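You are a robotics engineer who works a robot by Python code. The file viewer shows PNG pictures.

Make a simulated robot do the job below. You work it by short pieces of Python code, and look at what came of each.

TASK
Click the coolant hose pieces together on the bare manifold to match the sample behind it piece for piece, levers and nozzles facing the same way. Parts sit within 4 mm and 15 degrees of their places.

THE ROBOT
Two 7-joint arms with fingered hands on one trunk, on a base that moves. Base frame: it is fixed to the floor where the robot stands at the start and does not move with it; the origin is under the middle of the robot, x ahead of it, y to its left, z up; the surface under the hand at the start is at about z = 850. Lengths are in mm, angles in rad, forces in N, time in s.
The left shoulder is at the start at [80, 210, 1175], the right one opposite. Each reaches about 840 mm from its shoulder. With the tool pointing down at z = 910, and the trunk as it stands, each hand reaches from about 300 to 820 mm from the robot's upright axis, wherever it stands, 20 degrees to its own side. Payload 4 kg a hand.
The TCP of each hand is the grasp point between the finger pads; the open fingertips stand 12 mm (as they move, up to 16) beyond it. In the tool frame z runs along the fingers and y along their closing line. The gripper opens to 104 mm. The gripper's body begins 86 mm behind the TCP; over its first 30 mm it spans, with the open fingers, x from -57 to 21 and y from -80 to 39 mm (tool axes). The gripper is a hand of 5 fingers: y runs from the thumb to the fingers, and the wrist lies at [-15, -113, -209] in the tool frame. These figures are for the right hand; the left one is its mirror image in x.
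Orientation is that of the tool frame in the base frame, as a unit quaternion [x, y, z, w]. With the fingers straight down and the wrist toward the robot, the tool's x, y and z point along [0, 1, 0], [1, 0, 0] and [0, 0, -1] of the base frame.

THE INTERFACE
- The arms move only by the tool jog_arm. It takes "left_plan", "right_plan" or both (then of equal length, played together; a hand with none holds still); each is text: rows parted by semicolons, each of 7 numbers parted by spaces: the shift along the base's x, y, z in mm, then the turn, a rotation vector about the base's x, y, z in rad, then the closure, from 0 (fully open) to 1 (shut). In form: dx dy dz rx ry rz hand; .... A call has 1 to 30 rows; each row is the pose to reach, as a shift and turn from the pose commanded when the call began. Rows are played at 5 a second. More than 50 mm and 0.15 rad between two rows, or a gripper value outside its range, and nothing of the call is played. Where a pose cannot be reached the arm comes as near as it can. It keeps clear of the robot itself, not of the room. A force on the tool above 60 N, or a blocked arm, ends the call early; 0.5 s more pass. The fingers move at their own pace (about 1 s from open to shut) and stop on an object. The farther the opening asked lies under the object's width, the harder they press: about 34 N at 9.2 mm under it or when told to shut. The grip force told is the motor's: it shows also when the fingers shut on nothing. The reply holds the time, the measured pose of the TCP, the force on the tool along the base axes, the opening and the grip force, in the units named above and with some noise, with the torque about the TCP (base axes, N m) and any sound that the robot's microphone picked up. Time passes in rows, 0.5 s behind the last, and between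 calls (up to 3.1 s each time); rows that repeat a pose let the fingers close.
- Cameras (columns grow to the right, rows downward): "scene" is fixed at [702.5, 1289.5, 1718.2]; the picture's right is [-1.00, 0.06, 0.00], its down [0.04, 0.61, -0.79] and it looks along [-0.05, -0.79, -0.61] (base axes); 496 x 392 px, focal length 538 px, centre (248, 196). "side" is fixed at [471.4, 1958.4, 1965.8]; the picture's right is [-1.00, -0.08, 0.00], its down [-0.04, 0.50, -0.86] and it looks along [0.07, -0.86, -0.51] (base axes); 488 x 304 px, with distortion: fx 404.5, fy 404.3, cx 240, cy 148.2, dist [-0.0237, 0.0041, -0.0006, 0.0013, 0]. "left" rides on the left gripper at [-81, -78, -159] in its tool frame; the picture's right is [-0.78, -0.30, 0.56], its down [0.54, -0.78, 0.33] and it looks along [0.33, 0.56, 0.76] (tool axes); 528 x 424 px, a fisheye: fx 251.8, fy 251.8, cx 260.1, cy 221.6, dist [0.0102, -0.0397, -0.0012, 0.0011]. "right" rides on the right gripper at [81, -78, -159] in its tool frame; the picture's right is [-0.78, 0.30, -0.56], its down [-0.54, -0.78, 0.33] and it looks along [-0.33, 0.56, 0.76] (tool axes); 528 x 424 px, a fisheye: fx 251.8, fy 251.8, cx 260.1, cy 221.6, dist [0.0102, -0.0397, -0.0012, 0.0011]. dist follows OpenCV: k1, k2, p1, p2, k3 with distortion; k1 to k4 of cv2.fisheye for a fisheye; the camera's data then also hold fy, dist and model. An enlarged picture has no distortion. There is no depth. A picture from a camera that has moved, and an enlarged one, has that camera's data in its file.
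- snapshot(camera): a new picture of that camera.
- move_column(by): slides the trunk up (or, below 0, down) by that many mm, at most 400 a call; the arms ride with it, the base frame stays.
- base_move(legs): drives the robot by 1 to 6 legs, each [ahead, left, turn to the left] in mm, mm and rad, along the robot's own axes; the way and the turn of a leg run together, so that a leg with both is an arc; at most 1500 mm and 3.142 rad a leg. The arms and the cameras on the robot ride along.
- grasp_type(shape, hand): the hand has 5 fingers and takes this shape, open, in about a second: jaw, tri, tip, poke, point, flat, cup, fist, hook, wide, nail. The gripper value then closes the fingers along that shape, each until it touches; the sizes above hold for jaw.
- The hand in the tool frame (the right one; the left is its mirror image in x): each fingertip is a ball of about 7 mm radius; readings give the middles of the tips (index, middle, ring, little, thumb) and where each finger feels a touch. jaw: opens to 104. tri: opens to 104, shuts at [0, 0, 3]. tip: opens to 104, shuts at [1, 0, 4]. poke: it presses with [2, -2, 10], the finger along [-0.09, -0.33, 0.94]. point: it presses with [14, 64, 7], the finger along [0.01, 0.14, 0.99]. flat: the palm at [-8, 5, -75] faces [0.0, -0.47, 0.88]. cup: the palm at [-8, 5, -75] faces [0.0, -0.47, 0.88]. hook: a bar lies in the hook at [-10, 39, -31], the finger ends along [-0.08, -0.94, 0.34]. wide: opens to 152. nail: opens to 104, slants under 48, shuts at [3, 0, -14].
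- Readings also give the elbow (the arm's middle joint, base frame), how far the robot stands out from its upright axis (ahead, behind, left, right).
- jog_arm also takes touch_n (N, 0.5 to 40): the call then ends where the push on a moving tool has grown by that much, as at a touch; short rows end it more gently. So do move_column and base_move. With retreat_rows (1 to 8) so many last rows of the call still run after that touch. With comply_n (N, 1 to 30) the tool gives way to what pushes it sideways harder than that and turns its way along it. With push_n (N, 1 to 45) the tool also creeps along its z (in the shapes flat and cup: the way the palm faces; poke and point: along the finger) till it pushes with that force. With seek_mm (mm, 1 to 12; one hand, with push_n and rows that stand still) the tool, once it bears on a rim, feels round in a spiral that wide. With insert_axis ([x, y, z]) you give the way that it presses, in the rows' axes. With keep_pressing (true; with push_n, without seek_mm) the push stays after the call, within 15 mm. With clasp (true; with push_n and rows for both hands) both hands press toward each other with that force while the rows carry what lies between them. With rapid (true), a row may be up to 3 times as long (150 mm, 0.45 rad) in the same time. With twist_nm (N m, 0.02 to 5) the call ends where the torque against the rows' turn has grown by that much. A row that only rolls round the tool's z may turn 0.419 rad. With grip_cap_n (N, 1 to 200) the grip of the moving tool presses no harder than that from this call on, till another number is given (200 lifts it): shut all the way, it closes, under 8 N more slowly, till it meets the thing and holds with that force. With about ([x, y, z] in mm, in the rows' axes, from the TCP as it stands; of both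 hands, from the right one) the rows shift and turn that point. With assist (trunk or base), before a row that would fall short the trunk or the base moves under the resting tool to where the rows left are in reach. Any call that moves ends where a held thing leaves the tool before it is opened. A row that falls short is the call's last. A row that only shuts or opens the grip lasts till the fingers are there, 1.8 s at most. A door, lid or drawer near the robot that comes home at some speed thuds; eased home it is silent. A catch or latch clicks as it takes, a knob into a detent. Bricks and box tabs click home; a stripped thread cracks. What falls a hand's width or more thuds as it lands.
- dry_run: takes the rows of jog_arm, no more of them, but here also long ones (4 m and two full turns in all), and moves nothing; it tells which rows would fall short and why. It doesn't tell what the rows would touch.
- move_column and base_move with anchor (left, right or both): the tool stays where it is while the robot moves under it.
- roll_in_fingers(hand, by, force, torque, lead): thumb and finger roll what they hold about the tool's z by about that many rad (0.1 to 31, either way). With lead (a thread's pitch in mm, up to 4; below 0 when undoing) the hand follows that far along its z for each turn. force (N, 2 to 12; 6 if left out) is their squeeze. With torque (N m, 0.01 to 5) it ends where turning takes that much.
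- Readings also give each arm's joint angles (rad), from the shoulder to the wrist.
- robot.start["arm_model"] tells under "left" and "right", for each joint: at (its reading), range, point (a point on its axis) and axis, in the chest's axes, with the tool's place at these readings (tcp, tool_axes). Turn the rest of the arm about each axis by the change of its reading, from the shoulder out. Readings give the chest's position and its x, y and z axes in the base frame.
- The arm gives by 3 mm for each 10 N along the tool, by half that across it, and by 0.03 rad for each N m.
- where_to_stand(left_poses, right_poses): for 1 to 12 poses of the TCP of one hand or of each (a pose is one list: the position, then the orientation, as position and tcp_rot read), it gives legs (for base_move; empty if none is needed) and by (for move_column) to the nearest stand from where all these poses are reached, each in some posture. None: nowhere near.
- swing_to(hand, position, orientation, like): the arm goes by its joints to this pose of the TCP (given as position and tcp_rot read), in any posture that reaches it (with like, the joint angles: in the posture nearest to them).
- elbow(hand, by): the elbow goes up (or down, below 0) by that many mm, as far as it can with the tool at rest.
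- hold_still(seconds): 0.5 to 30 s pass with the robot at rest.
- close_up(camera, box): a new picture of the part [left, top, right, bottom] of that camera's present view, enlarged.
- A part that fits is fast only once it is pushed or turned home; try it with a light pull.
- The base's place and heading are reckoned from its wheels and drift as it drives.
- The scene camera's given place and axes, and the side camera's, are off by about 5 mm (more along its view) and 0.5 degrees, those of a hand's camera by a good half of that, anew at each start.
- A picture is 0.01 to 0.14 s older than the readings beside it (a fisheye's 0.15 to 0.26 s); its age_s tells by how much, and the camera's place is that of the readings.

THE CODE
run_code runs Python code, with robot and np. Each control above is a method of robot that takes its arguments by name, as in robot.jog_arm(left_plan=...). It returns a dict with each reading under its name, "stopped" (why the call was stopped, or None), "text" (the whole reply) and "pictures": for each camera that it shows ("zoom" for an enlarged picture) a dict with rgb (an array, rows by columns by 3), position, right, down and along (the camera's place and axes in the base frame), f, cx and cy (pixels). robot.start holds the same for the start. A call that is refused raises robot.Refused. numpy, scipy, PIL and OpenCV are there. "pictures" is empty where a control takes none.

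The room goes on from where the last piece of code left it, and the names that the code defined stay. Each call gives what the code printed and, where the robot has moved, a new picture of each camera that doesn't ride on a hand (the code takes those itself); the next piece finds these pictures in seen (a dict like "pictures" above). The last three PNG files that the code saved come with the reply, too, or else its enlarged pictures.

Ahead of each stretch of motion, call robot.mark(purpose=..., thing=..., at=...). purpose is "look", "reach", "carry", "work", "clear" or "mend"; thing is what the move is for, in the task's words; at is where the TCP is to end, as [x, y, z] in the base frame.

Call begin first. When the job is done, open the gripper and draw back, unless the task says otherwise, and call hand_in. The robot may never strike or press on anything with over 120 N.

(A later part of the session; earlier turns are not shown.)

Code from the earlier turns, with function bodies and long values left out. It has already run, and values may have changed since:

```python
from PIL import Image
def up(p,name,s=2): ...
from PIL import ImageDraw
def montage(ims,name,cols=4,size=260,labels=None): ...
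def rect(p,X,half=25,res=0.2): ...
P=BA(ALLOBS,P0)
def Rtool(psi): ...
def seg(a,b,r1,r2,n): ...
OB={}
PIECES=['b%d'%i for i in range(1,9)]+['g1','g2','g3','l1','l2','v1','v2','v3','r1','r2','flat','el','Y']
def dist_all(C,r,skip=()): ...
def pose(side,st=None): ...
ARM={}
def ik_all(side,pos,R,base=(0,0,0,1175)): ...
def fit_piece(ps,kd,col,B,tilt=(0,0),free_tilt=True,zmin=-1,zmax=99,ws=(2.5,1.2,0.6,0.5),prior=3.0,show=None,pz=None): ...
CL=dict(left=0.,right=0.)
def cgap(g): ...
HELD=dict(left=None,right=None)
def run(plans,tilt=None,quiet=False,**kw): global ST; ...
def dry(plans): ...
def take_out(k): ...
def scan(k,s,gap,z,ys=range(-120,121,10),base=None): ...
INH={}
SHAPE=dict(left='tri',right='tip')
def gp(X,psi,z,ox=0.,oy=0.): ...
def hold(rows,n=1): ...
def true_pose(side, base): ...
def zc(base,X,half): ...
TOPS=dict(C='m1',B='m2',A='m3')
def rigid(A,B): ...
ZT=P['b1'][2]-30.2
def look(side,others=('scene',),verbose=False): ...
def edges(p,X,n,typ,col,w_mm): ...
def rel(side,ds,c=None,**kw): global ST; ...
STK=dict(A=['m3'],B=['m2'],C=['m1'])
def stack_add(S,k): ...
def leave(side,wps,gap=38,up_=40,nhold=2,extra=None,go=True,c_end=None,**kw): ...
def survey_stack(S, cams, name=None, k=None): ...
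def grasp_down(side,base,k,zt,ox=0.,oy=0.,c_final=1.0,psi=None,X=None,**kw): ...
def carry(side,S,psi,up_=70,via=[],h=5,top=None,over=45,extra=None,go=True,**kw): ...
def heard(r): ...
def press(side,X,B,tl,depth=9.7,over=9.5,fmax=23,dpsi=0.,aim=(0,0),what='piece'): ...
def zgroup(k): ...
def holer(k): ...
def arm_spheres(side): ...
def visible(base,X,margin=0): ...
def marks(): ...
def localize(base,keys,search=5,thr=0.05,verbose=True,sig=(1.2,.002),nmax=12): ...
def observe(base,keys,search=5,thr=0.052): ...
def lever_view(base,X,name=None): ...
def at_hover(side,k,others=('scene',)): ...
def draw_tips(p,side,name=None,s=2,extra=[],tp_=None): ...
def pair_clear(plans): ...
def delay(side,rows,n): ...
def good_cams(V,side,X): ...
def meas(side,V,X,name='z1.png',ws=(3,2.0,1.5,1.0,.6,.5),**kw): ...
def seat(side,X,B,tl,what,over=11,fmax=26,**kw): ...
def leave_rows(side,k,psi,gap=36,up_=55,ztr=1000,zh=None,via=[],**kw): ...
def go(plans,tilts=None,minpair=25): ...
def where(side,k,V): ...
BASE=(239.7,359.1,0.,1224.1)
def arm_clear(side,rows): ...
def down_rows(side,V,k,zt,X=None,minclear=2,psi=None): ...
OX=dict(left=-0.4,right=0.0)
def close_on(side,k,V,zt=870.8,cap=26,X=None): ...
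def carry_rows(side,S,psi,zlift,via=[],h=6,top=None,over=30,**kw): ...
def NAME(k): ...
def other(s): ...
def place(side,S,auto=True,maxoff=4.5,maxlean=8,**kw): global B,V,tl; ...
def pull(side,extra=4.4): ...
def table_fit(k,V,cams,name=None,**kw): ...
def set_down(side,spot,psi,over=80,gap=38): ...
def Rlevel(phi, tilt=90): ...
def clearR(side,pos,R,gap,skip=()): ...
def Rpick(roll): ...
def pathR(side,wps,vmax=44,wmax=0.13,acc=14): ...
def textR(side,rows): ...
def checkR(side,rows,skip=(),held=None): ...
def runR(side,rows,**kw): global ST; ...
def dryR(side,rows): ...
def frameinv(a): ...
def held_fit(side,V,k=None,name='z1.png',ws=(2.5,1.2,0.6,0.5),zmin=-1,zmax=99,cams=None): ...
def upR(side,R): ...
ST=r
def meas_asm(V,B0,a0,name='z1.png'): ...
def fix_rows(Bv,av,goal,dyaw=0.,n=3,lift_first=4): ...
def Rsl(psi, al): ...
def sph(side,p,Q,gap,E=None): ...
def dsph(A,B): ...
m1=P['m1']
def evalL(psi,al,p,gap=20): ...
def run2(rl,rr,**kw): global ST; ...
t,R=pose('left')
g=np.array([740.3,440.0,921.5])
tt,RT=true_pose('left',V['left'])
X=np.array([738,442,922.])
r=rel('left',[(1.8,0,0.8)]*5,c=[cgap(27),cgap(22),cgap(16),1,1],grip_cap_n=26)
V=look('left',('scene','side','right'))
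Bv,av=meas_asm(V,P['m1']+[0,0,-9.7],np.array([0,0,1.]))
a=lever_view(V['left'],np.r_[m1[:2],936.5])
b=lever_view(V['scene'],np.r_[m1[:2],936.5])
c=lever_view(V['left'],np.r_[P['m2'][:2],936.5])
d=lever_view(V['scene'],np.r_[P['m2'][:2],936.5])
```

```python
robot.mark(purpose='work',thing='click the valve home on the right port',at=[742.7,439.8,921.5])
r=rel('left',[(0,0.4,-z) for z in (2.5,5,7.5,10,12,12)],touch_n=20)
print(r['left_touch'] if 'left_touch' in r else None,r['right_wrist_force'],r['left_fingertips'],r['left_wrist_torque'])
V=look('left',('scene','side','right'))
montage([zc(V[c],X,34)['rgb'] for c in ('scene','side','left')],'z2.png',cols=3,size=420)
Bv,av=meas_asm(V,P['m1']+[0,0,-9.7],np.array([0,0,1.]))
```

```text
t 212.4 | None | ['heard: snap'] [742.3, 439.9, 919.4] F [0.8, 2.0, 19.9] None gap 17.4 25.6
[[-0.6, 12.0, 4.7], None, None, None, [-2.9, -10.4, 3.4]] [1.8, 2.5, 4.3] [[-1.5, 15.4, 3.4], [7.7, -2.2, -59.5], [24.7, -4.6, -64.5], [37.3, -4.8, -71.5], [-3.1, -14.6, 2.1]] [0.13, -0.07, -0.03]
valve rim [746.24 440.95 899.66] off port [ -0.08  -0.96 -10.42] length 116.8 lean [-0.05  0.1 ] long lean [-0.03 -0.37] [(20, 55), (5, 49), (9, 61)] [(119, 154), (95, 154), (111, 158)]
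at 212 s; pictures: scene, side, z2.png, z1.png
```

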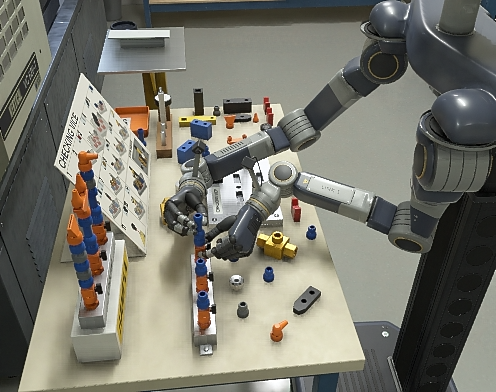

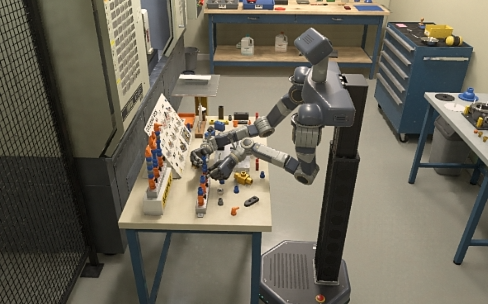

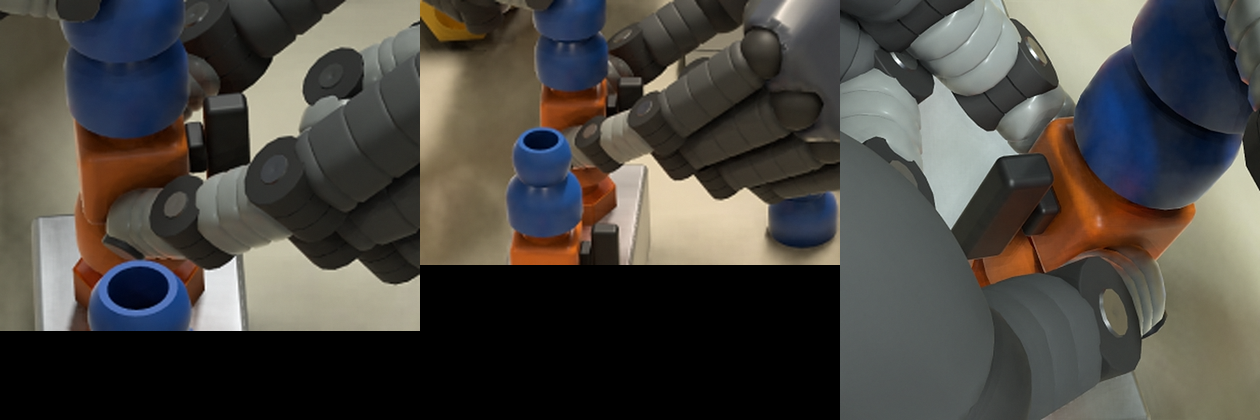

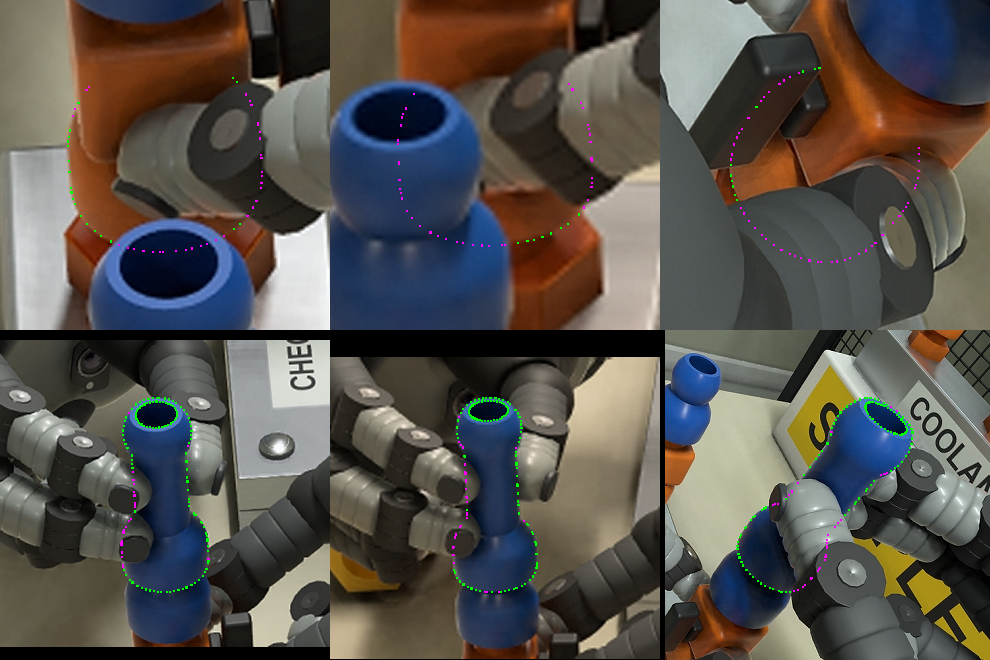

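```python
print(SHAPE,OX,PIECES)
for k in ('l2','b7','g3','b3','g1'):
    print(k,P[k]); scan(k,'right',34,863.8,range(-100,121,10),BASE)
for k,v in OB.items():
    if v[2]<210: print(k,np.round([float(x) for x in v[1:]],1),v[0])
p=zc(V['scene'],np.array([860,-70,900.]),130); q=zc(V['side'],np.array([860,-70,900.]),130)
montage([p['rgb'],q['rgb']],'z1.png',cols=2,size=600)
```

```text
{'left': 'tip', 'right': 'tri'} {'left': -0.4, 'right': 0.8} ['b3', 'b4', 'b6', 'b7', 'b8', 'g1', 'g2', 'g3', 'l2', 'r1', 'r2', 'flat', 'Y', 'el']
l2 [925.88 -90.33 906.08]
-100:-25(poster)[-55]  -90:-26(poster)[-36]  -80:-23(poster)[-19]  -70:-7(poster)[5]  -60:-6(tray)[18]  -50:-5(tray)[28]  -40:-2(tray)[34]  -30:2(tray)[36]  -20:-1(post)[35]  -10:-8(post)[29]  0:-19(post)[20]  10:-26(post)[8]  20:-37(post)[-16]  30:-38(post)[-33]  40:-29(post)[-51]  50:-18(post)[-70]  60:-6(post)[-90]  70:-2(tray)[-109]  80:-4(tray)[-126]  90:-5(tray)[-143]  100:-5(poster)[-157]  110:-4(tray)[-170]  120:-1(tray)[-180]  
b7 [721.02 -18.94 880.56]
-100:1(plate)[90]  -90:0(plate)[95]  -80:0(plate)[97]  -70:1(plate)[96]  -60:4(plate)[91]  -50:7(plate)[87]  -40:1(bb1)[84]  -30:-5(bb1)[83]  -20:-4(bb1)[84]  -10:-2(bb1)[78]  0:-9(bb1)[71]  10:-9(bb1)[64]  20:-5(bb1)[60]  30:-4(bb1)[55]  40:-4(bb1)[60]  50:-0(bb1)[60]  60:1(bb1)[63]  70:1(bb1)[68]  80:0(plate)[68]  90:-2(plate)[61]  100:-3(plate)[53]  110:-3(plate)[45]  120:-2(plate)[37]  
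g3 [ 701.44 -266.02  880.56]
-100:-3(bar)[83]  -90:-3(bar)[97]  -80:-2(bar)[107]  -70:-1(bar)[110]  -60:-0(bar)[110]  -50:1(tube)[105]  -40:-3(tube)[99]  -30:-6(tube)[93]  -20:-9(tube)[88]  -10:-10(tube)[80]  0:-10(tube)[67]  10:-10(bar)[49]  20:-10(bar)[30]  30:-10(bar)[11]  40:-10(bar)[-16]  50:-10(bar)[-34]  60:-10(tube)[-51]  70:-5(tube)[-66]  80:-1(tube)[-79]  90:-2(yel)[-90]  100:-3(yel)[-98]  110:2(yel)[-104]  120:8(yel)[-106]  
b3 [673.09 400.89 880.56]
-100:-8(g1)[15]  -90:-8(g1)[16]  -80:-7(g1)[23]  -70:-1(g1__)[29]  -60:3(g1__)[36]  -50:8(g1__)[42]  -40:10(g1)[46]  -30:12(g1)[49]  -20:13(g1)[52]  -10:10(man)[56]  0:10(man)[62]  10:8(man)[69]  20:4(man)[76]  30:4(man)[83]  40:1(SClever)[84]  50:1(SClever)[87]  60:-4(g1)[91]  70:-8(g1)[97]  80:-8(g1)[101]  90:-4(g1)[101]  100:1(g1)[98]  110:6(SClever)[92]  120:11(g1__)[86]  
g1 [661.5  357.46 880.56]
-100:-8(b3)[5]  -90:-4(b3)[9]  -80:1(b3)[16]  -70:6(b3__)[23]  -60:8(plate)[31]  -50:9(br2b)[39]  -40:4(br2b)[45]  -30:-1(br2b)[48]  -20:-2(br2b)[51]  -10:-0(br2b)[54]  0:2(br2b)[59]  10:6(br2b)[68]  20:8(b3__)[71]  30:4(b3__)[71]  40:-1(b3)[73]  50:-5(b3)[76]  60:-6(b3)[81]  70:-4(b3)[87]  80:-8(b3)[94]  90:-8(b3)[96]  100:-7(b3)[93]  110:-1(b3__)[88]  120:3(b3__)[85]  
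plate [650.9 162.   91.  141.  875.    0.1] b
st1 [625.4  76.    5.    5.  957.    0. ] c
st2 [626.9  47.    5.    5.  939.    0. ] c
sq [710.9 125.5  19.   19.  899.    0.1] b
bb1 [788.9  -9.   13.   28.  899.   -0.6] b
bb2 [ 750.6 -133.3   28.    13.   899.    -0.5] b
yel [ 763.9 -208.    58.    16.   871.     0.1] b
tube [ 759.9 -280.    13.    13.   933.     0.1] b
bar [ 632.9 -284.    46.    13.   892.     0.1] b
clamp2 [ 624.9 -229.    38.    14.   865.     0.1] b
wood [ 860.9 -148.    22.   125.   872.     0.1] b
pin1 [856.5 -43.    6.    6.  925.    0. ] c
pin2 [858.6 -87.6   6.    6.  925.    0. ] c
post [ 860.9 -141.6    8.     8.  1014.     0.1] b
dial [ 864.9 -217.    24.    24.   945.     0. ] c
tray [ 981.9 -201.    65.    75.   876.     0.1] b
red2 [507.9 162.    9.   22.  895.    0.1] b
red3 [ 534.9 -207.     9.    22.   895.     0.1] b
red4 [ 538.9 -279.     9.    22.   895.     0.1] b
knob [ 552.9 -138.    19.    19.   882.     0. ] c
gn [801.6 133.   16.   16.  871.    0. ] c
sidetab [1006.9 -526.   205.   190.   980.     0.1] b
b7 [721.  -18.9   9.6   9.6 880.6   0. ] c
b8 [508.5  91.6   9.6   9.6 880.6   0. ] c
g3 [ 701.4 -266.     9.6    9.6  880.6    0. ] c
l2 [925.9 -90.3   9.6   9.6 906.1   0. ] c
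r1 [ 577.9 -215.6    5.     5.   880.6    0. ] c
r2 [611.1  -5.4   5.    5.  880.6   0. ] c
flat [ 661.9 -184.4   19.     4.   891.4    0.2] b
Y [644.3 -54.8  32.    9.  897.6   0.2] b
b7__ [721.  -18.9  12.4  12.4 864.    0. ] c
b8__ [508.5  91.6  12.4  12.4 864.    0. ] c
g3__ [ 701.4 -266.    12.4   12.4  864.     0. ] c
l2__ [925.9 -90.3  12.4  12.4 864.    0. ] c
r1__ [ 577.9 -215.6    9.5    9.5  864.     0. ] c
r2__ [611.1  -5.4   9.5   9.5 864.    0. ] c
flat_ [ 661.9 -184.4   12.5   12.5  872.     0. ] c
Y_ [644.3 -54.8  12.5  12.5 866.    0. ] c
at 212 s; pictures: z1.png
```

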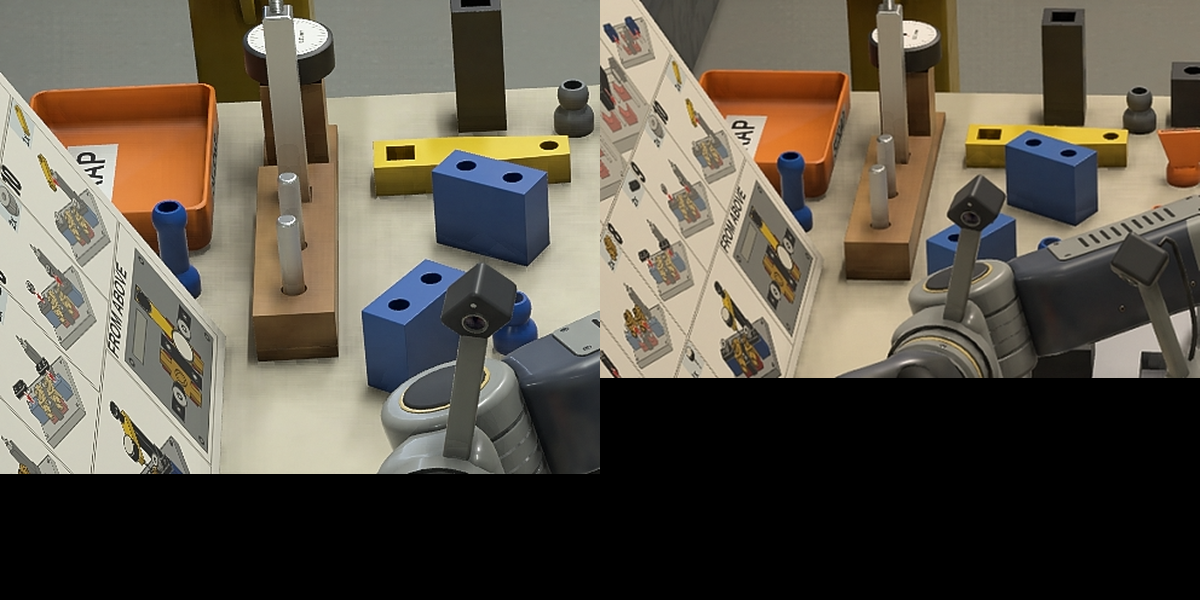

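```python
t,R=pose('right'); zb=-R[:,2].copy(); zb[2]=0; zb/=np.linalg.norm(zb); print(zb)
robot.mark(purpose='clear',thing='let go of the right hose',at=[float(v) for v in t+zb*45+[0,0,25]])
o=np.array([0.4,0.7,2.5])
r=rel('right',[o,o,o,o+zb*3+[0,0,1],o+zb*14+[0,0,4],o+zb*32+[0,0,12],o+zb*45+[0,0,22]],c=[cgap(12),cgap(22),cgap(34),cgap(42),cgap(42),cgap(42),cgap(42)])
print(r['left_wrist_force'],r['left_position'])
robot.mark(purpose='work',thing='light pull on the valve',at=[742.3,439.9,922.5])
r=rel('left',[(0,0.3,z) for z in (4,8,11,11.5,11.5,11.5)])
```

```text
[ 0.5  -0.87  0.  ]
t 215.6 | None | [] [770.2, 400.8, 1003.9] F [0.1, -0.1, 0.0] None gap 41.8 0.0
[-0.8, 2.1, 18.6] [742.3, 439.8, 919.2]
t 216.9 | None | [] [742.9, 440.1, 922.0] F [1.8, 2.4, 0.8] [1.03, 1.81, 0.73] gap 16.8 26.5
at 217 s; pictures: scene, side
```

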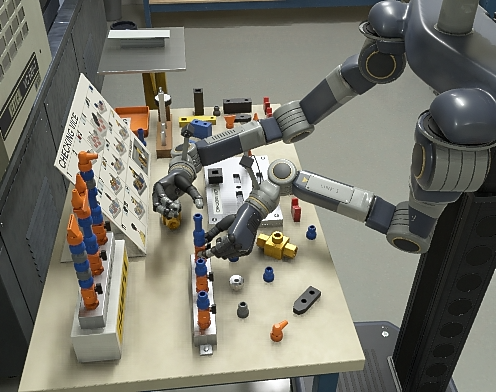

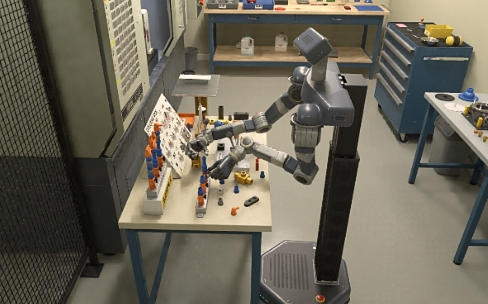

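```python
r=rel('left',[(0.2,0.4,2.3)]*3)
V=look('left',('scene','side','right'))
Bv,av=meas_asm(V,P['m1']+[0,0,-9.7],np.array([0,0,1.]))
stack_add('C','l1'); HELD['right']=None; print(STK,{k:P[v] for k,v in TOPS.items()})
survey_stack('C',[V['scene'],V['side'],V['left']],None,'l1')
for k,s,zs in (('l2','right',(864,870,878)),):
    for z in zs: print(z); scan(k,s,28,z,range(-55,-9,5),BASE)
for k in ('b3','g1','b4','g2','b6','b8'):
    print(k,P[k]); scan(k,'left',26,870.8,range(-90,101,15),BASE)
```

```text
t 217.8 | None | [] [743.5, 441.2, 923.2] F [-1.0, 1.1, -4.8] [-0.23, 1.59, -3.62] gap 16.8 26.1
valve rim [746.35 442.59 900.9 ] off port [ 0.03  0.68 -9.19] length 115.8 lean [ 0.05 -0.35] long lean [ 0.03 -0.03] [(19, 55), (9, 49), (4, 61)] [(146, 155), (111, 154), (150, 158)]
{'A': ['m3', 'tA1', 'tA2'], 'B': ['m2', 'tB1', 'tB2'], 'C': ['m1', 'tC1', 'tC2', 'tC3']} {'C': array([ 746.32,  441.9 , 1016.58]), 'B': array([742.06, 526.83, 970.46]), 'A': array([737.64, 611.72, 970.48])}
stack C tC3 top off axis [ 0.07 -0.03] z 1016.73 expected 1016.58 lean [ 0.01 -0.04] [(143, 155), (106, 154), (151, 158)]
864
-55:-4(tray)[23]  -50:-3(tray)[28]  -45:-2(tray)[31]  -40:-0(tray)[34]  -35:1(tray)[36]  -30:3(tray)[36]  -25:3(post)[36]  -20:-1(post)[35]  -15:-4(post)[33]  -10:-8(post)[29]  
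870
-55:-0(tray)[25]  -50:1(tray)[29]  -45:2(tray)[33]  -40:3(tray)[36]  -35:4(tray)[37]  -30:6(tray)[38]  -25:3(post)[38]  -20:-1(post)[36]  -15:-4(post)[34]  -10:-8(post)[31]  
878
-55:5(tray)[27]  -50:5(tray)[31]  -45:6(tray)[35]  -40:7(tray)[38]  -35:8(tray)[39]  -30:7(post)[40]  -25:3(post)[40]  -20:-1(post)[38]  -15:-4(post)[36]  -10:-8(post)[33]  
b3 [673.09 400.89 880.56]
-90:-0(g1)[95]  -75:4(g1)[90]  -60:11(g1)[80]  -45:10(SClever)[72]  -30:4(SClever)[67]  -15:8(SClever)[66]  0:15(SClever)[63]  15:15(man)[54]  30:13(g1__)[48]  45:5(g1)[45]  60:-1(g1)[34]  75:-4(g1)[22]  90:-1(g1)[10]  
g1 [661.5  357.46 880.56]
-90:-1(b3)[95]  -75:5(b3)[90]  -60:13(b3)[80]  -45:8(br2b)[73]  -30:2(br2b)[70]  -15:2(br2b)[70]  0:5(br2b)[61]  15:10(br2b)[52]  30:15(b3)[48]  45:11(b3__)[43]  60:4(b3)[31]  75:-0(b3)[19]  90:-0(b3)[9]  
b4 [598.69 467.4  880.56]
-90:16(br2)[72]  -75:20(br2)[62]  -60:27(br2)[52]  -45:33(wn)[44]  -30:31(wn)[39]  -15:32(wn)[36]  0:27(wn)[37]  15:24(wn)[41]  30:24(br2)[39]  45:18(br2)[30]  60:16(br2)[18]  75:17(br2)[3]  90:20(br2)[-9]  
g2 [660.61 562.9  880.56]
-90:10(SBlever)[75]  -75:17(SBlever)[68]  -60:21(man)[62]  -45:19(SAlever)[57]  -30:12(SAlever)[56]  -15:14(SAlever)[53]  0:19(man)[50]  15:18(man)[50]  30:19(man)[51]  45:20(SAlever)[45]  60:21(SAlever)[43]  75:7(SC_)[33]  90:11(SC_)[41]  
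b6 [484.18 336.13 880.56]
-90:22(red1)[46]  -75:20(red1)[39]  -60:18(red1)[34]  -45:21(red1)[33]  -30:18(br2)[35]  -15:21(br2)[38]  0:25(br2)[36]  15:28(br2b)[24]  30:26(br2)[10]  45:23(br2)[-1]  60:25(br2)[-3]  75:29(br2b)[10]  90:22(red1)[24]  
b8 [508.46  91.56 880.56]
-90:6(red2)[110]  -75:6(red2)[103]  -60:11(red2)[93]  -45:19(red2)[81]  -30:20(red2)[71]  -15:15(red2)[61]  0:13(red2)[53]  15:12(red2)[47]  30:7(red2)[41]  45:6(red2)[23]  60:6(red2)[-100]  75:9(red2)[-28]  90:6(red2)[-43]
at 218 s; pictures: scene, side, z1.png
```

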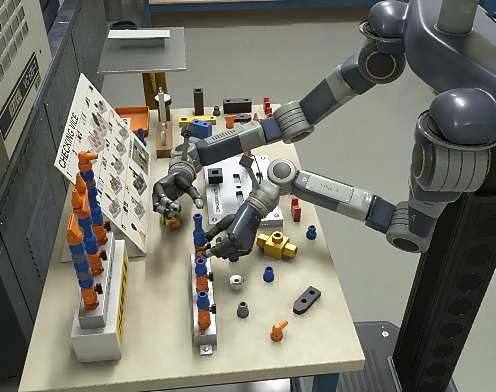

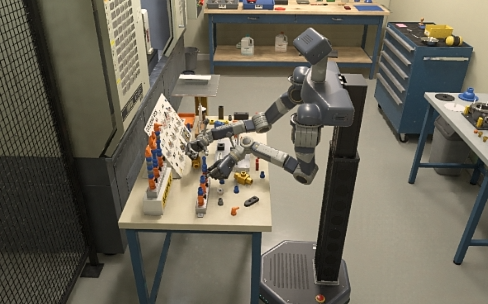

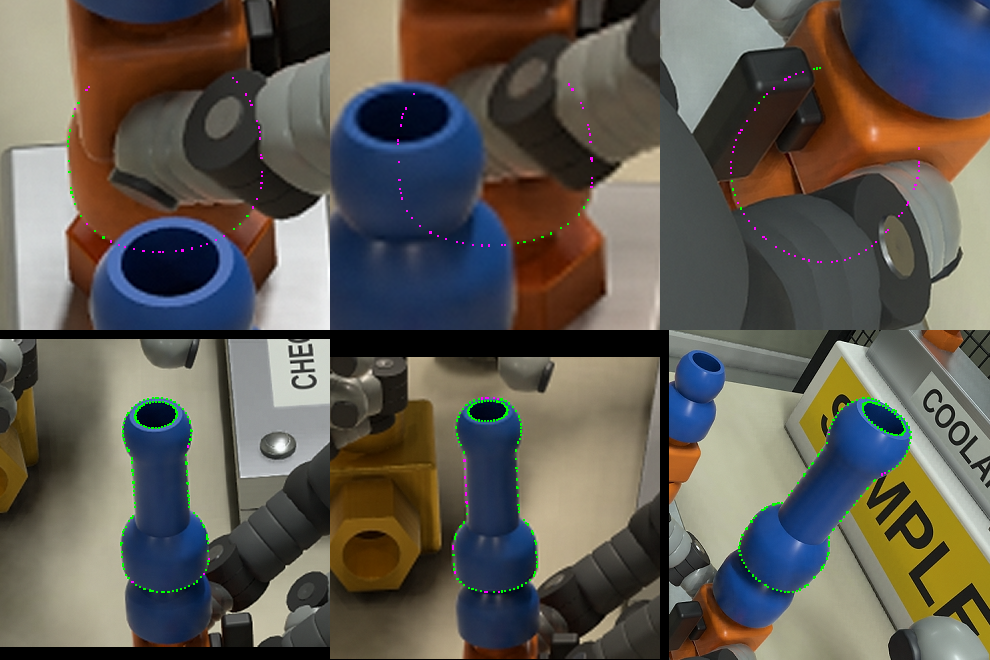

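```python
print(observe(V['scene'],['g2','l2','b4','b3','g1','b6','b7','g3','b8'],search=3) and '')
t,R=pose('left'); o=np.array([0,0.4,-2.0]); c0=CL['left']; CL['left']=cgap(38)
g=gp(P['g2'],30,P['g2'][2]+28,OX['left'])
rl=[(t+o*0.5,R,cgap(22)),(t+o*0.5,R,cgap(34)),(t+o*0.5,R,cgap(38))]+pathR('left',[(t-R[:,2]*48,None,None,22),(np.array([665,520,985.]),Rsl(45,-15),cgap(32),45),(g+[0,0,35],Rtool(np.radians(30)),cgap(27),20),(g,Rtool(np.radians(30)),cgap(27))]); CL['left']=c0
t,R=pose('right'); g=gp(P['l2'],-35,945,0.0)
rr=pathR('right',[(np.array([800,300,1075.]),Rsl(20,70),None,60),(np.array([880,-30,1085.]),Rtool(np.radians(-35)),cgap(30),50),(np.r_[g[:2],1030],Rtool(np.radians(-35)),None,30),(g,Rtool(np.radians(-35)),None)])
print(len(rl),len(rr),checkR('left',rl[3:],skip=('SC','m1')),checkR('right',rr),dryR('left',rl),dryR('right',rr))
for p,Q,c in rr: print(p.round(),clearR('right',p,Q,32),end=' ')
print()
for p,Q,c in rl: print(p.round(),clearR('left',p,Q,36),end=' ')
```

```text
scene g2 [-0.05  0.05] 0.059 | scene l2 [-0.03  0.06] 0.06 | scene b4 [-0.    0.02] 0.06 | scene b6 [0. 0.] 0.06 | scene g3 [-0.05  0.07] 0.06 | 

20 22 ((np.float64(5.5), 'SClever', 0), (50, 'br2'), array([341., 610., 927.]), np.float64(0.05)) ((np.float64(28.2), 'post', 20), (-10, 'st1'), array([ 537.,  -54., 1241.]), np.float64(0.21)) ['every row is in reach'] ['every row is in reach']
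[ 773.  395. 1008.] (np.float64(34.3), 'br1') [ 777.  380. 1018.] (np.float64(50.8), 'SC') [ 784.  356. 1035.] (np.float64(76.7), 'SC_') [ 792.  328. 1055.] (np.float64(103.0), 'poster') [ 800.  299. 1069.] (np.float64(113.8), 'poster') [ 807.  271. 1075.] (np.float64(117.3), 'poster') [ 814.  243. 1077.] (np.float64(116.1), 'poster') [ 821.  215. 1078.] (np.float64(115.0), 'poster') [ 827.  187. 1078.] (np.float64(114.2), 'poster') [ 834.  159. 1079.] (np.float64(113.5), 'poster') [ 841.  131. 1080.] (np.float64(113.0), 'poster') [ 848.  103. 1081.] (np.float64(112.6), 'poster') [ 854.   76. 1082.] (np.float64(112.0), 'poster') [ 861.   48. 1083.] (np.float64(109.7), 'poster') [ 868.   20. 1083.] (np.float64(105.7), 'poster') [ 876.   -9. 1083.] (np.float64(100.9), 'poster') [ 893.  -45. 1069.] (np.float64(82.9), 'poster') [ 914.  -74. 1045.] (np.float64(68.3), 'post') [ 926.  -90. 1007.] (np.float64(45.4), 'post') [926. -90. 973.] (np.float64(31.4), 'post') [926. -90. 952.] (np.float64(28.2), 'post') [926. -90. 945.] (np.float64(28.2), 'post') 
[744. 441. 922.] (np.float64(-1.3), 'SClever') [744. 441. 922.] (np.float64(-1.3), 'SClever') [744. 441. 922.] (np.float64(-1.3), 'SClever') [737. 441. 927.] (np.float64(5.5), 'SClever') [719. 440. 938.] (np.float64(12.1), 'SClever') [700. 444. 950.] (np.float64(21.6), 'SClever') [696. 453. 954.] (np.float64(23.2), 'SClever') [692. 461. 958.] (np.float64(28.0), 'SClever') [688. 470. 962.] (np.float64(35.2), 'SClever') [684. 479. 966.] (np.float64(34.5), 'SB') [680. 488. 970.] (np.float64(34.5), 'SB') [676. 496. 974.] (np.float64(34.8), 'SB_') [672. 505. 978.] (np.float64(36.6), 'SB_') [668. 514. 982.] (np.float64(39.6), 'SB_') [665. 525. 978.] (np.float64(42.2), 'SB_') [663. 538. 967.] (np.float64(42.4), 'SBlever') [662. 552. 954.]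 (np.float64(43.3), 'SA_') [660. 563. 935.] (np.float64(32.2), 'SAlever') [660. 563. 915.] (np.float64(27.0), 'SAlever') [660. 563. 909.] (np.float64(21.6), 'g2')
at 218 s; pictures: scene, side, 1881_zoom.png, 1882_zoom.png, 1883_zoom.png
```

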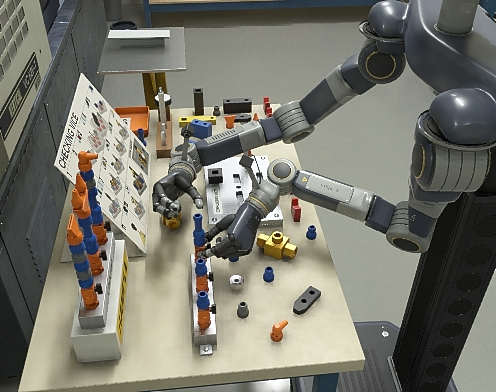

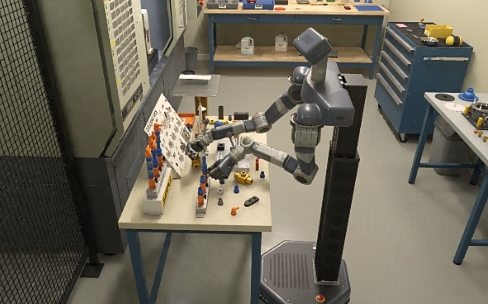

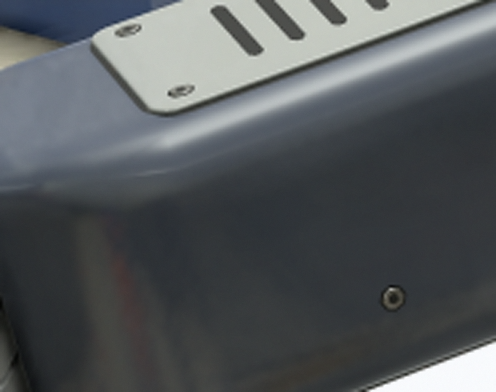

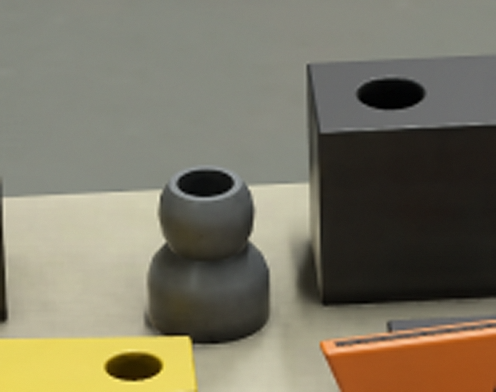

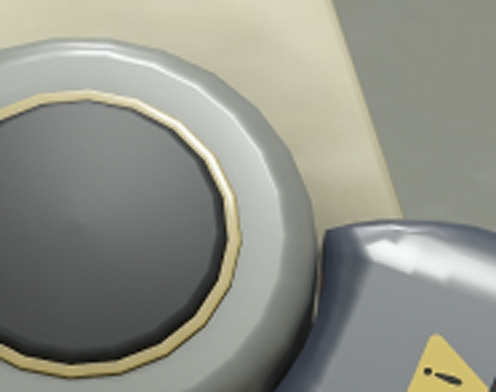

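```python
def armtrace(side,rows,show=True):
    q=np.array(ST[side+'_joint angles']); out=[]
    for p,Q,c in rows:
        (Qs,m,Es,_),d=ik_all(side,p,Q,BASE); i=(((Qs-q)**2).sum(1)+10*np.maximum(0.05-m.min(1),0)).argmin(); q=Qs[i]
        S=np.array(seg(p+Q@ARM[side]['w'],Es[i],48,52,10)+[np.r_[Es[i],62]]); dd=dist_all(S[:,:3],S[:,3]); n=min(dd,key=dd.get); out.append((round(dd[n]),n))
        if show: print(p.round(),(p+Q@ARM[side]['w']).round(),Es[i].round(),round(dd[n]),n,clearR(side,p,Q,32))
    return out
print(ST['right_elbow'],ST['right_position'])
t,R=pose('right')
rr=pathR('right',[(t+[8,-10,95],Rsl(32,72),None,45),(np.array([810,250,1090.]),Rsl(10,25),None,60),(np.array([885,-40,1070.]),Rtool(np.radians(-35)),cgap(30),50),(np.r_[g[:2],1020],Rtool(np.radians(-35)),None,30),(g,Rtool(np.radians(-35)),None)])
armtrace('right',rr); print(len(rr),dryR('right',rr))
```

```text
[498.9, 57.9, 1002.1] [771.0, 400.1, 1004.4]
[ 772.  399. 1010.] [781. 164. 978.] [ 502.   54. 1008.] -7 st1 (np.float64(31.3), 'SC')
[ 773.  398. 1027.] [ 783.  161. 1009.] [ 505.   45. 1014.] 7 st1 (np.float64(36.3), 'SC_')
[ 775.  395. 1053.] [ 786.  157. 1060.] [ 517.   24. 1038.] 39 st1 (np.float64(49.2), 'SC_')
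[ 778.  390. 1082.] [ 788.  155. 1118.] [ 532.    6. 1070.] 80 st1 (np.float64(71.0), 'SC_')
[ 782.  378. 1097.] [ 784.  149. 1161.] [ 538.  -12. 1100.] 116 st1 (np.float64(89.3), 'SC_')
[ 786.  359. 1097.] [ 775.  139. 1186.] [ 535.  -32. 1126.] 144 st1 (np.float64(103.0), 'SC_')
[ 790.  340. 1096.] [ 764.  131. 1206.] [ 530.  -49. 1151.] 171 st1 (np.float64(118.4), 'SC_')
[ 794.  321. 1095.] [ 753.  126. 1225.] [ 524.  -63. 1176.] 196 st1 (np.float64(133.2), 'SC_')
[ 799.  302. 1093.] [ 743.  124. 1242.] [ 518.  -72. 1202.] 218 st1 (np.float64(140.2), 'poster')
[ 803.  282. 1092.] [ 732.  124. 1256.] [ 513.  -79. 1226.] 239 st1 (np.float64(140.4), 'poster')
[ 808.  260. 1091.] [ 723.  125. 1267.] [ 506.  -83. 1251.] 255 st1 (np.float64(139.9), 'poster')
[ 816.  229. 1089.] [ 718.  117. 1275.] [ 497.  -86. 1275.] 270 st1 (np.float64(136.4), 'poster')
[ 825.  191. 1086.] [ 719.  102. 1280.] [ 489.  -91. 1280.] 276 st1 (np.float64(130.6), 'poster')
[ 835.  152. 1083.] [ 724.   86. 1283.] [ 483.  -94. 1285.] 281 st1 (np.float64(124.1), 'poster')
[ 845.  114. 1081.] [ 731.   70. 1285.] [ 480.  -95. 1288.] 285 st1 (np.float64(117.7), 'poster')
[ 855.   75. 1078.] [ 741.   55. 1286.] [ 480.  -94. 1291.] 289 st1 (np.float64(111.3), 'poster')
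[ 865.   36. 1075.] [ 753.   41. 1285.] [ 483.  -91. 1293.] 287 poster (np.float64(103.0), 'poster')
[ 876.   -4. 1072.] [ 768.   26. 1282.] [ 490.  -87. 1293.] 274 poster (np.float64(94.6), 'poster')
[ 890.  -41. 1062.] [ 788.    6. 1271.] [ 500.  -80. 1289.] 252 post (np.float64(80.0), 'poster')
[ 910.  -71. 1039.] [ 809.  -18. 1248.] [ 514.  -74. 1266.] 217 post (np.float64(65.7), 'post')
[ 925.  -89. 1005.] [ 824.  -36. 1214.] [ 526.  -66. 1239.] 177 post (np.float64(43.7), 'post')
[926. -90. 972.] [ 825.  -38. 1181.] [ 528.  -64. 1223.] 147 post (np.float64(31.4), 'post')
[926. -90. 952.] [ 825.  -38. 1161.] [ 530.  -63. 1213.] 130 post (np.float64(28.2), 'post')
[926. -90. 945.] [ 825.  -38. 1154.] [ 530.  -62. 1210.] 124 post (np.float64(28.2), 'post')
24 ['every row is in reach']
at 218 s; pictures: scene, side
```

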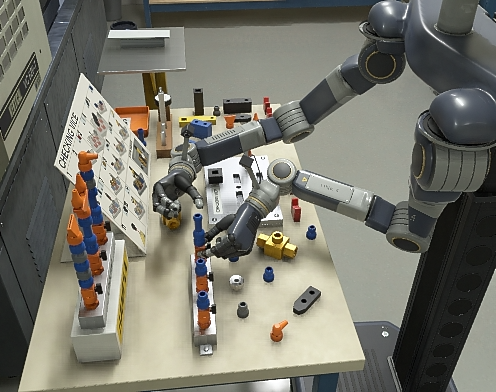

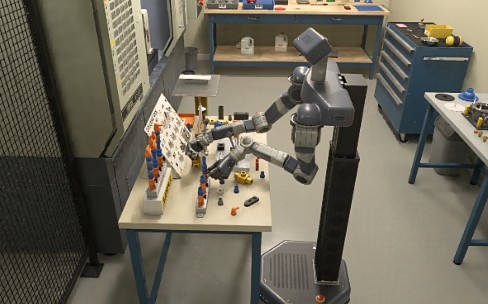

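```python
robot.mark(purpose='reach',thing='long blue piece (right hand) and grey segment (left hand)',at=[925.9,-90.3,865.0])
t,R=pose('right'); r0=(t,R,CL['right'])
r=run2(rl,[r0]*3+rr+[rr[-1]]*3)
VL=look('left',('scene','side')); where('left','g2',VL)
VR=look('right',('scene','side'),verbose=True); where('right','l2',VR)
up(VR['right'],'z1.png')
```

```text
t 225.4 stopped None ["left joints allow a turn about the tool's z of: [0.349, -0.873]", "right joints allow a turn about the tool's z of: [0.873, -1.047]"]
  left [660.9, 563.2, 910.4] psi 30.4 lean [0.06 0.1 ] F [-0.3, 0.5, -0.1] T [0.02, 0.0, 0.02] gap 25.8 grip 0.0 elbow [319.4, 415.5, 965.1] q [ 1.7  -0.54 -1.64  2.11 -0.72 -1.42  0.14]
  right [926.1, -90.1, 945.0] psi -35.0 lean [ 0.41 -0.3 ] F [-0.2, 0.3, 0.7] T [-0.01, -0.04, -0.02] gap 32.0 grip 0.0 elbow [528.1, -65.5, 1206.1] q [ 0.73  1.51 -1.74  0.76  1.19 -0.92  0.83]
left true-read [-0.97 -0.26  0.21] g2 in tool [-0.33  0.67 30.04] seen by ['left']
loc right [ 1.09  1.89  1.08 -0.48  1.5  -0.05] {'l2': 0.01, 'xbb2a': 0.17, 'g3': 0.04}
right true-read [-1.57 -1.28 -0.97] l2 in tool [ 1.58  0.87 37.94] seen by ['right']
at 225 s; pictures: scene, side, z1.png
```

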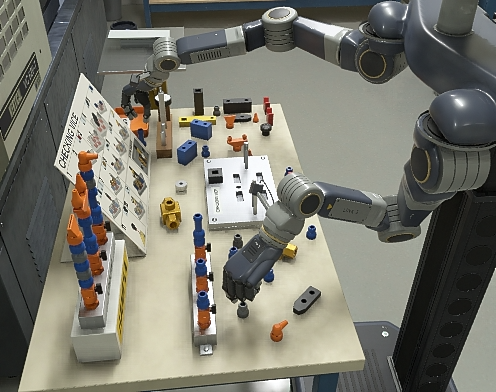

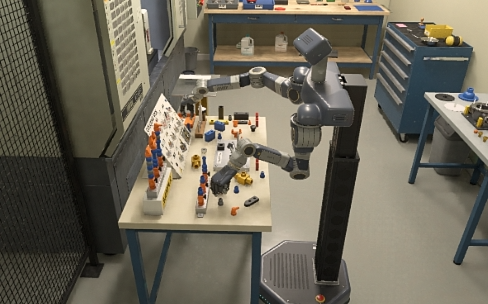

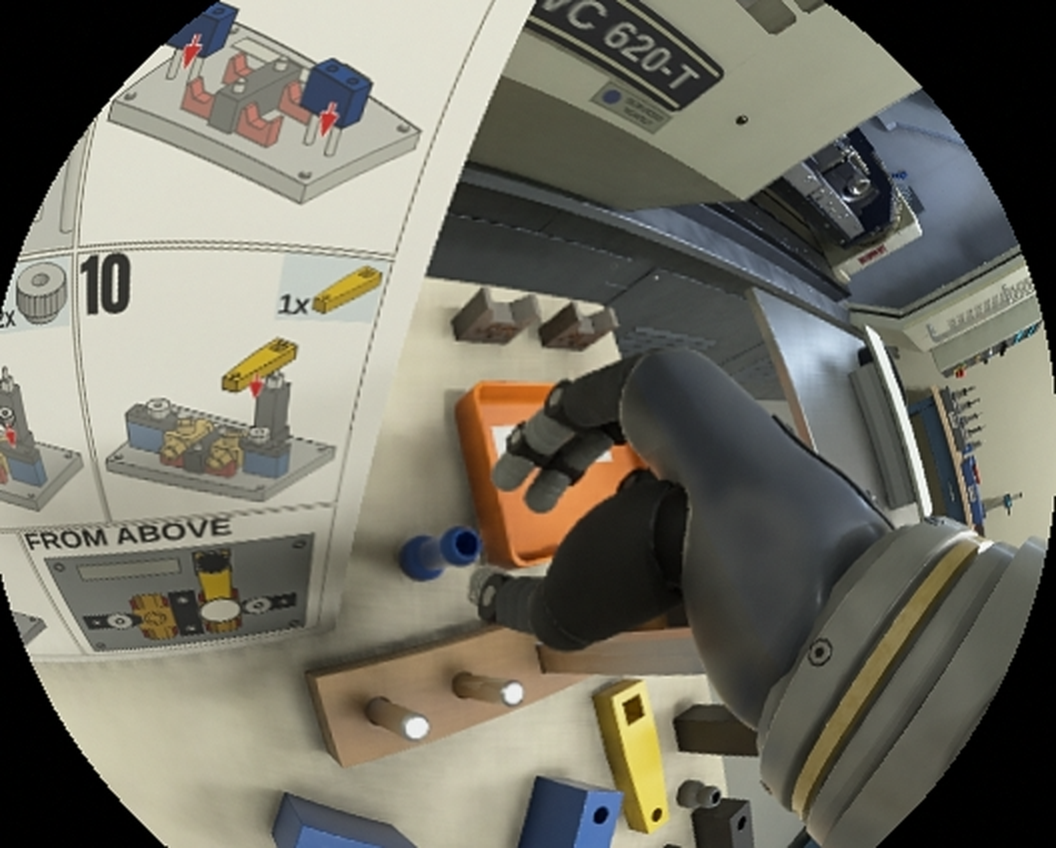

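```python
Bl2=table_fit('l2',VR,['right','scene'],'z2.png')
def gridview(base,X,half=50):
    p=zc(base,X,half*1.1); im,g=rect(p,X,half,half/300.); im=Image.fromarray(im.astype(np.uint8)); d=ImageDraw.Draw(im); s=300/half
    for v in range(-half,half+1,10):
        d.line([(300-v*s,0),(300-v*s,600)],fill=(0,255,0) if v else (255,0,0)); d.line([(0,300-v*s),(600,300-v*s)],fill=(0,255,0) if v else (255,0,0)); d.text((302-v*s,2),'%d'%(X[1]+v),fill=(0,0,0)); d.text((2,302-v*s),'%d'%(X[0]+v),fill=(0,0,0))
    return im
montage([gridview(VR['right'],np.array([930,-110,876.])),gridview(VR['scene'],np.array([930,-110,876.]))],'z1.png',cols=2,size=600)
```

```text
l2 fit [926.03 -90.16 850.32] [ 0.15  0.18 -0.01] [(134, 159), (96, 156)]
at 225 s; pictures: z2.png, z1.png
```

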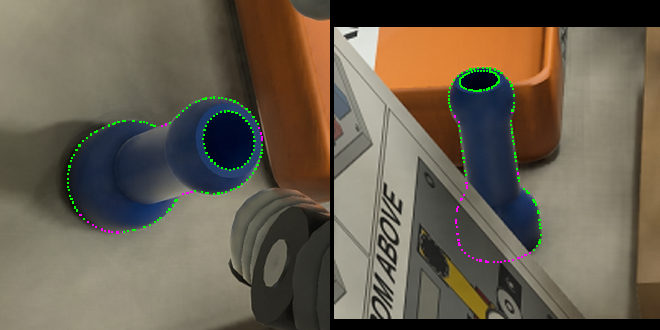

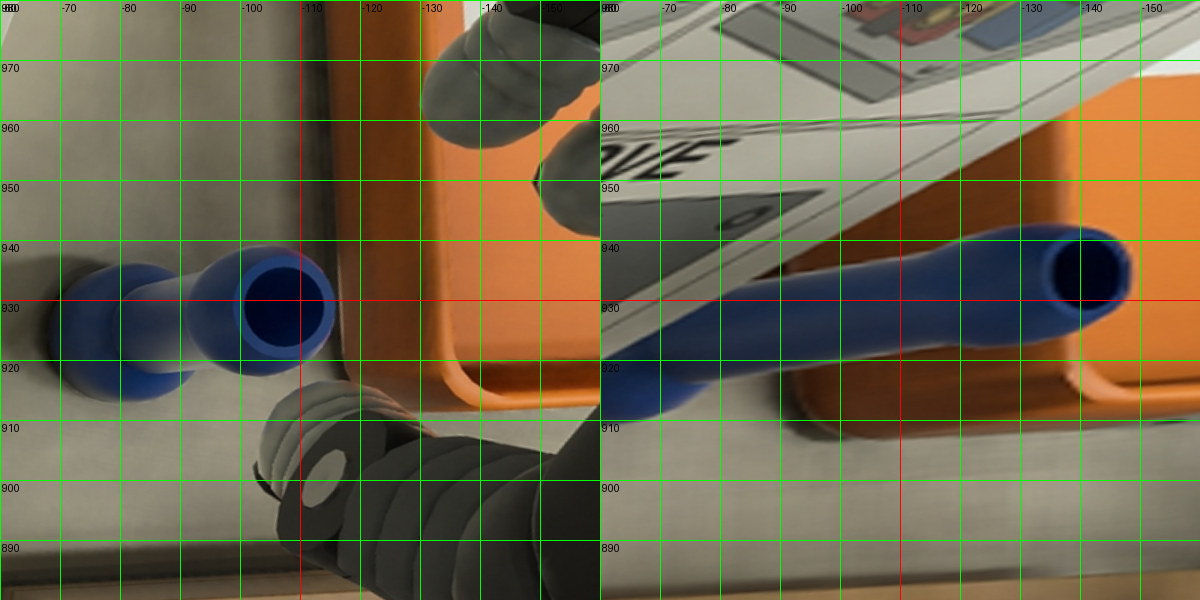

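```python
OB['tray']=('b',OB['tray'][1],OB['tray'][2]-2,65,75,880,OB['tray'][6])
P['l2'][:2]=Bl2[:2]
OX['right']=0.4
Xr=P['l2']-Rtool(np.radians(-33))[:,1]*1.0
CL['right']=cgap(28)
dr=down_rows('right',VR,'l2',864.6,X=Xr,psi=-33,minclear=1); dl=down_rows('left',VL,'g2',870.8)
print(dry({'left':dl,'right':dr}),len(dr))
r=run({'left':dl,'right':dr},tilt={'left':np.r_[0,0,3],'right':np.r_[0,0,3]},touch_n=5)
VL=look('left',('scene',)); where('left','g2',VL)
VR=look('right',('scene','side')); where('right','l2',VR)
montage([zc(VR['right'],np.r_[P['l2'][:2],875],45)['rgb'],zc(VR['scene'],np.r_[P['l2'][:2],910],90)['rgb'],zc(VL['left'],np.r_[P['g2'][:2],870],35)['rgb']],'z1.png',cols=3,size=440)
```

```text
right down (np.float64(5.2), 'tray', 6) ((67, 'post'), array([ 536.,  -47., 1162.]))
left down (np.float64(18.8), 'man', 4) ((102, 'clamp1'), array([310., 597., 925.]))
['every row is in reach'] 9
t 229.3 stopped None ["left joints allow a turn about the tool's z of: [4.363, -0.873]", "right joints allow a turn about the tool's z of: [0.698, -0.873]"]
  left [660.4, 561.2, 869.5] psi 30.4 lean [0.06 0.1 ] F [0.2, 0.0, 0.2] T [0.01, 0.02, -0.03] gap 25.8 grip 0.1 elbow [292.7, 430.8, 959.1] q [ 1.54 -0.48 -1.45  2.04 -0.65 -1.31  0.23]
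  right [924.3, -89.5, 866.2] psi -32.9 lean [-0.21  0.15] F [-0.4, -0.7, 0.9] T [-0.01, 0.04, -0.01] gap 26.5 grip 0.1 elbow [533.0, -51.5, 1161.5] q [ 0.7   1.36 -1.78  0.66  1.12 -0.76  0.83]
left true-read [ 0.55  0.05 -0.29] g2 in tool [  1.58   0.52 -11.35] seen by ['left']

scene l2 [-1.17 -0.68] 0.052 | 
right true-read [0. 0. 0.] l2 in tool [  0.38   1.99 -39.88] seen by ['scene']
at 229 s; pictures: scene, side, z1.png
```

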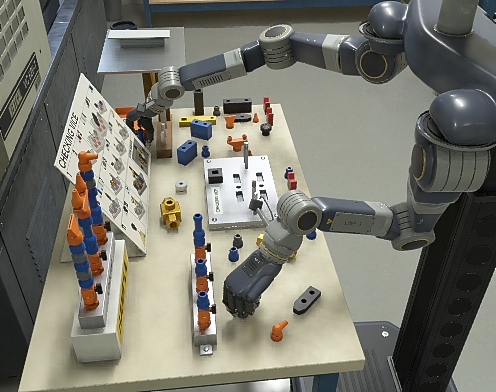

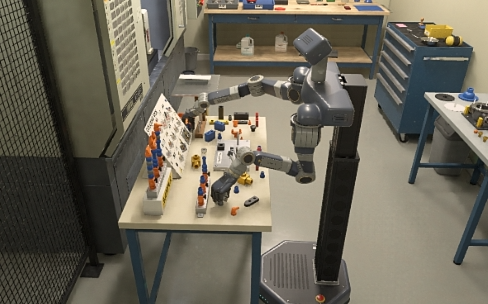

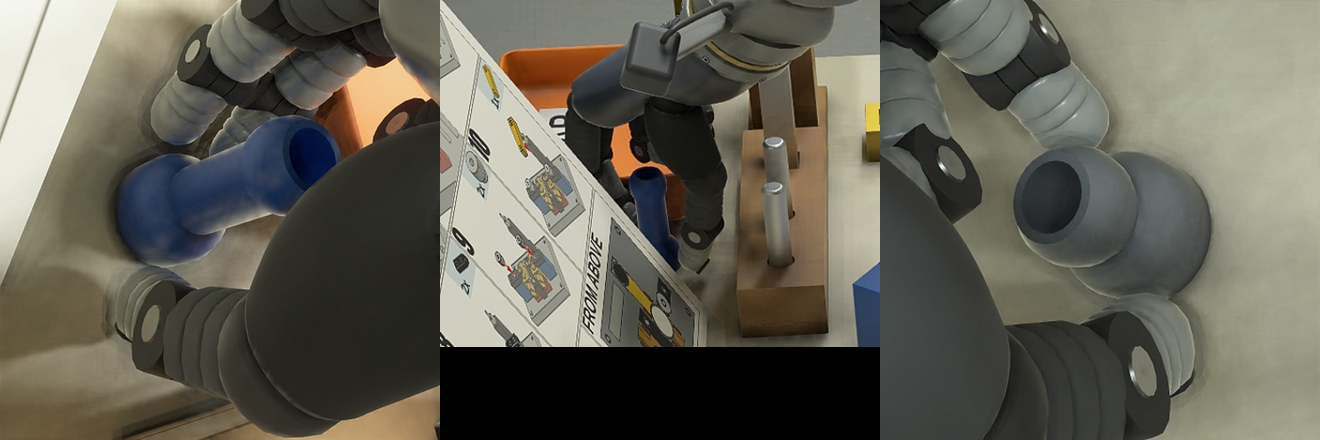

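```python
t,R=pose('right'); sh=[]
B2,tl_,q=fit_piece([zc(VR['right'],np.r_[P['l2'][:2],878],44)],'l','b',np.r_[P['l2'][:2],ZT],free_tilt=False,show=sh,ws=(3,2,1.2,.6,.5)); print(B2,q,'in tool',R.T@(B2-t),ST['right_fingertips'])
montage(sh,'z1.png',cols=1,size=500)
```

```text
[928.31 -90.09 850.12] [(99, 157)] in tool [ 1.68  3.61 16.1 ] [[8.6, 22.2, 5.0], [-8.7, 21.5, 4.2], [-24.9, -6.9, -54.1], [-35.6, -8.4, -61.4], [0.2, -21.9, 3.0]]
at 229 s; pictures: z1.png
```

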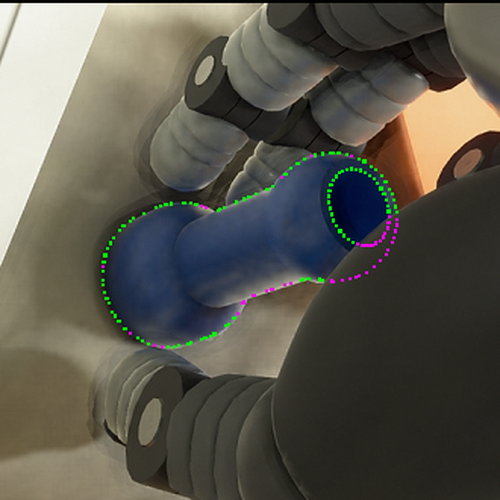

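```python
def centre_shift(side,k,V,zt=870.8,X=None):
    X=P[k] if X is None else X; tt,RT=true_pose(side,V[side]); e=RT.T@(X-tt); ox=OX[side]
    d=RT@np.array([e[0]-ox if abs(e[0]-ox)>0.6 else 0,e[1]*0.7 if abs(e[1])>1.5 else 0,0]); d[2]=zt-tt[2] if abs(zt-tt[2])>1.0 else 0
    return d,tt[2]+d[2]
def srows(ds,cs): return ['%.2f %.2f %.2f 0 0 0 %.3f'%(*d,c) for d,c in zip(ds,cs)]
dL,zL=centre_shift('left','g2',VL); dR=R@np.array([1.2,2.0,1.5]); print(dL,dR)
r=run2(srows([dL]*3,[CL['left']]*2+[1]),srows([dR]*3,[CL['right']]*2+[1]),grip_cap_n=25)
for s in ('left','right'): print(s,r[s+'_fingertips'],r.get(s+'_touch'))
INH['left']=(np.array([OX['left'],0.5,zL-ZT-0.7]),np.array([0,0.03,-1.])); take_out('g2'); HELD['left']=('g2',INH['left'][0][2],13)
INH['right']=(np.array([0.4,1.2,14.4]),np.array([0,0.0,-1.])); take_out('l2'); HELD['right']=('l2',14.4,13)
VR=look('right',('scene',)); B,tl=held_fit('right',VR,cams=['right'],ws=(3,2,1.2,.6,.5))
```

```text
[-1.    1.71  1.59] [ 2.34 -0.08 -1.49]
t 231.3 stopped None ["left joints allow a turn about the tool's z of: [4.363, -0.873]", "right joints allow a turn about the tool's z of: [0.698, -0.873]"]
  left [658.2, 563.4, 871.6] psi 30.4 lean [0.06 0.1 ] F [0.0, 0.4, -0.3] T [-0.02, -0.02, 0.02] gap 10.2 grip 25.3 elbow [292.7, 430.8, 959.1] q [ 1.54 -0.48 -1.45  2.05 -0.65 -1.31  0.23]
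  right [926.9, -88.8, 867.5] psi -32.9 lean [-0.31  0.09] F [1.3, 0.0, 2.2] T [0.01, -0.02, 0.0] gap 15.7 grip 5.0 elbow [533.9, -52.8, 1164.8] q [ 0.68  1.36 -1.78  0.64  1.13 -0.76  0.81]
left [[-0.8, 11.7, 4.3], [8.1, -4.3, -52.4], [24.8, -7.6, -61.7], [35.8, -6.6, -67.0], [-0.3, -13.7, 1.8]] [[-1.5, 7.3, 4.6], None, None, None, [-0.1, -9.1, 2.3]]
right [[9.0, 13.7, 4.3], [-9.1, 14.8, 3.4], [-25.2, -6.3, -61.0], [-36.3, -7.6, -67.9], [0.0, -16.9, 2.7]] [[6.4, 9.3, 5.8], [-7.0, 11.0, 6.0], None, None, [-1.7, -13.0, 6.0]]
held l2 bottom [928.26 -94.33 836.75] lean [ 2.18 -6.18] in tool [-3.95  3.98 30.77] [ -3.91   5.48 -56.9 ] [(49, 156)] true-read [0. 0. 0.]
at 231 s; pictures: scene, side, z1.png
```

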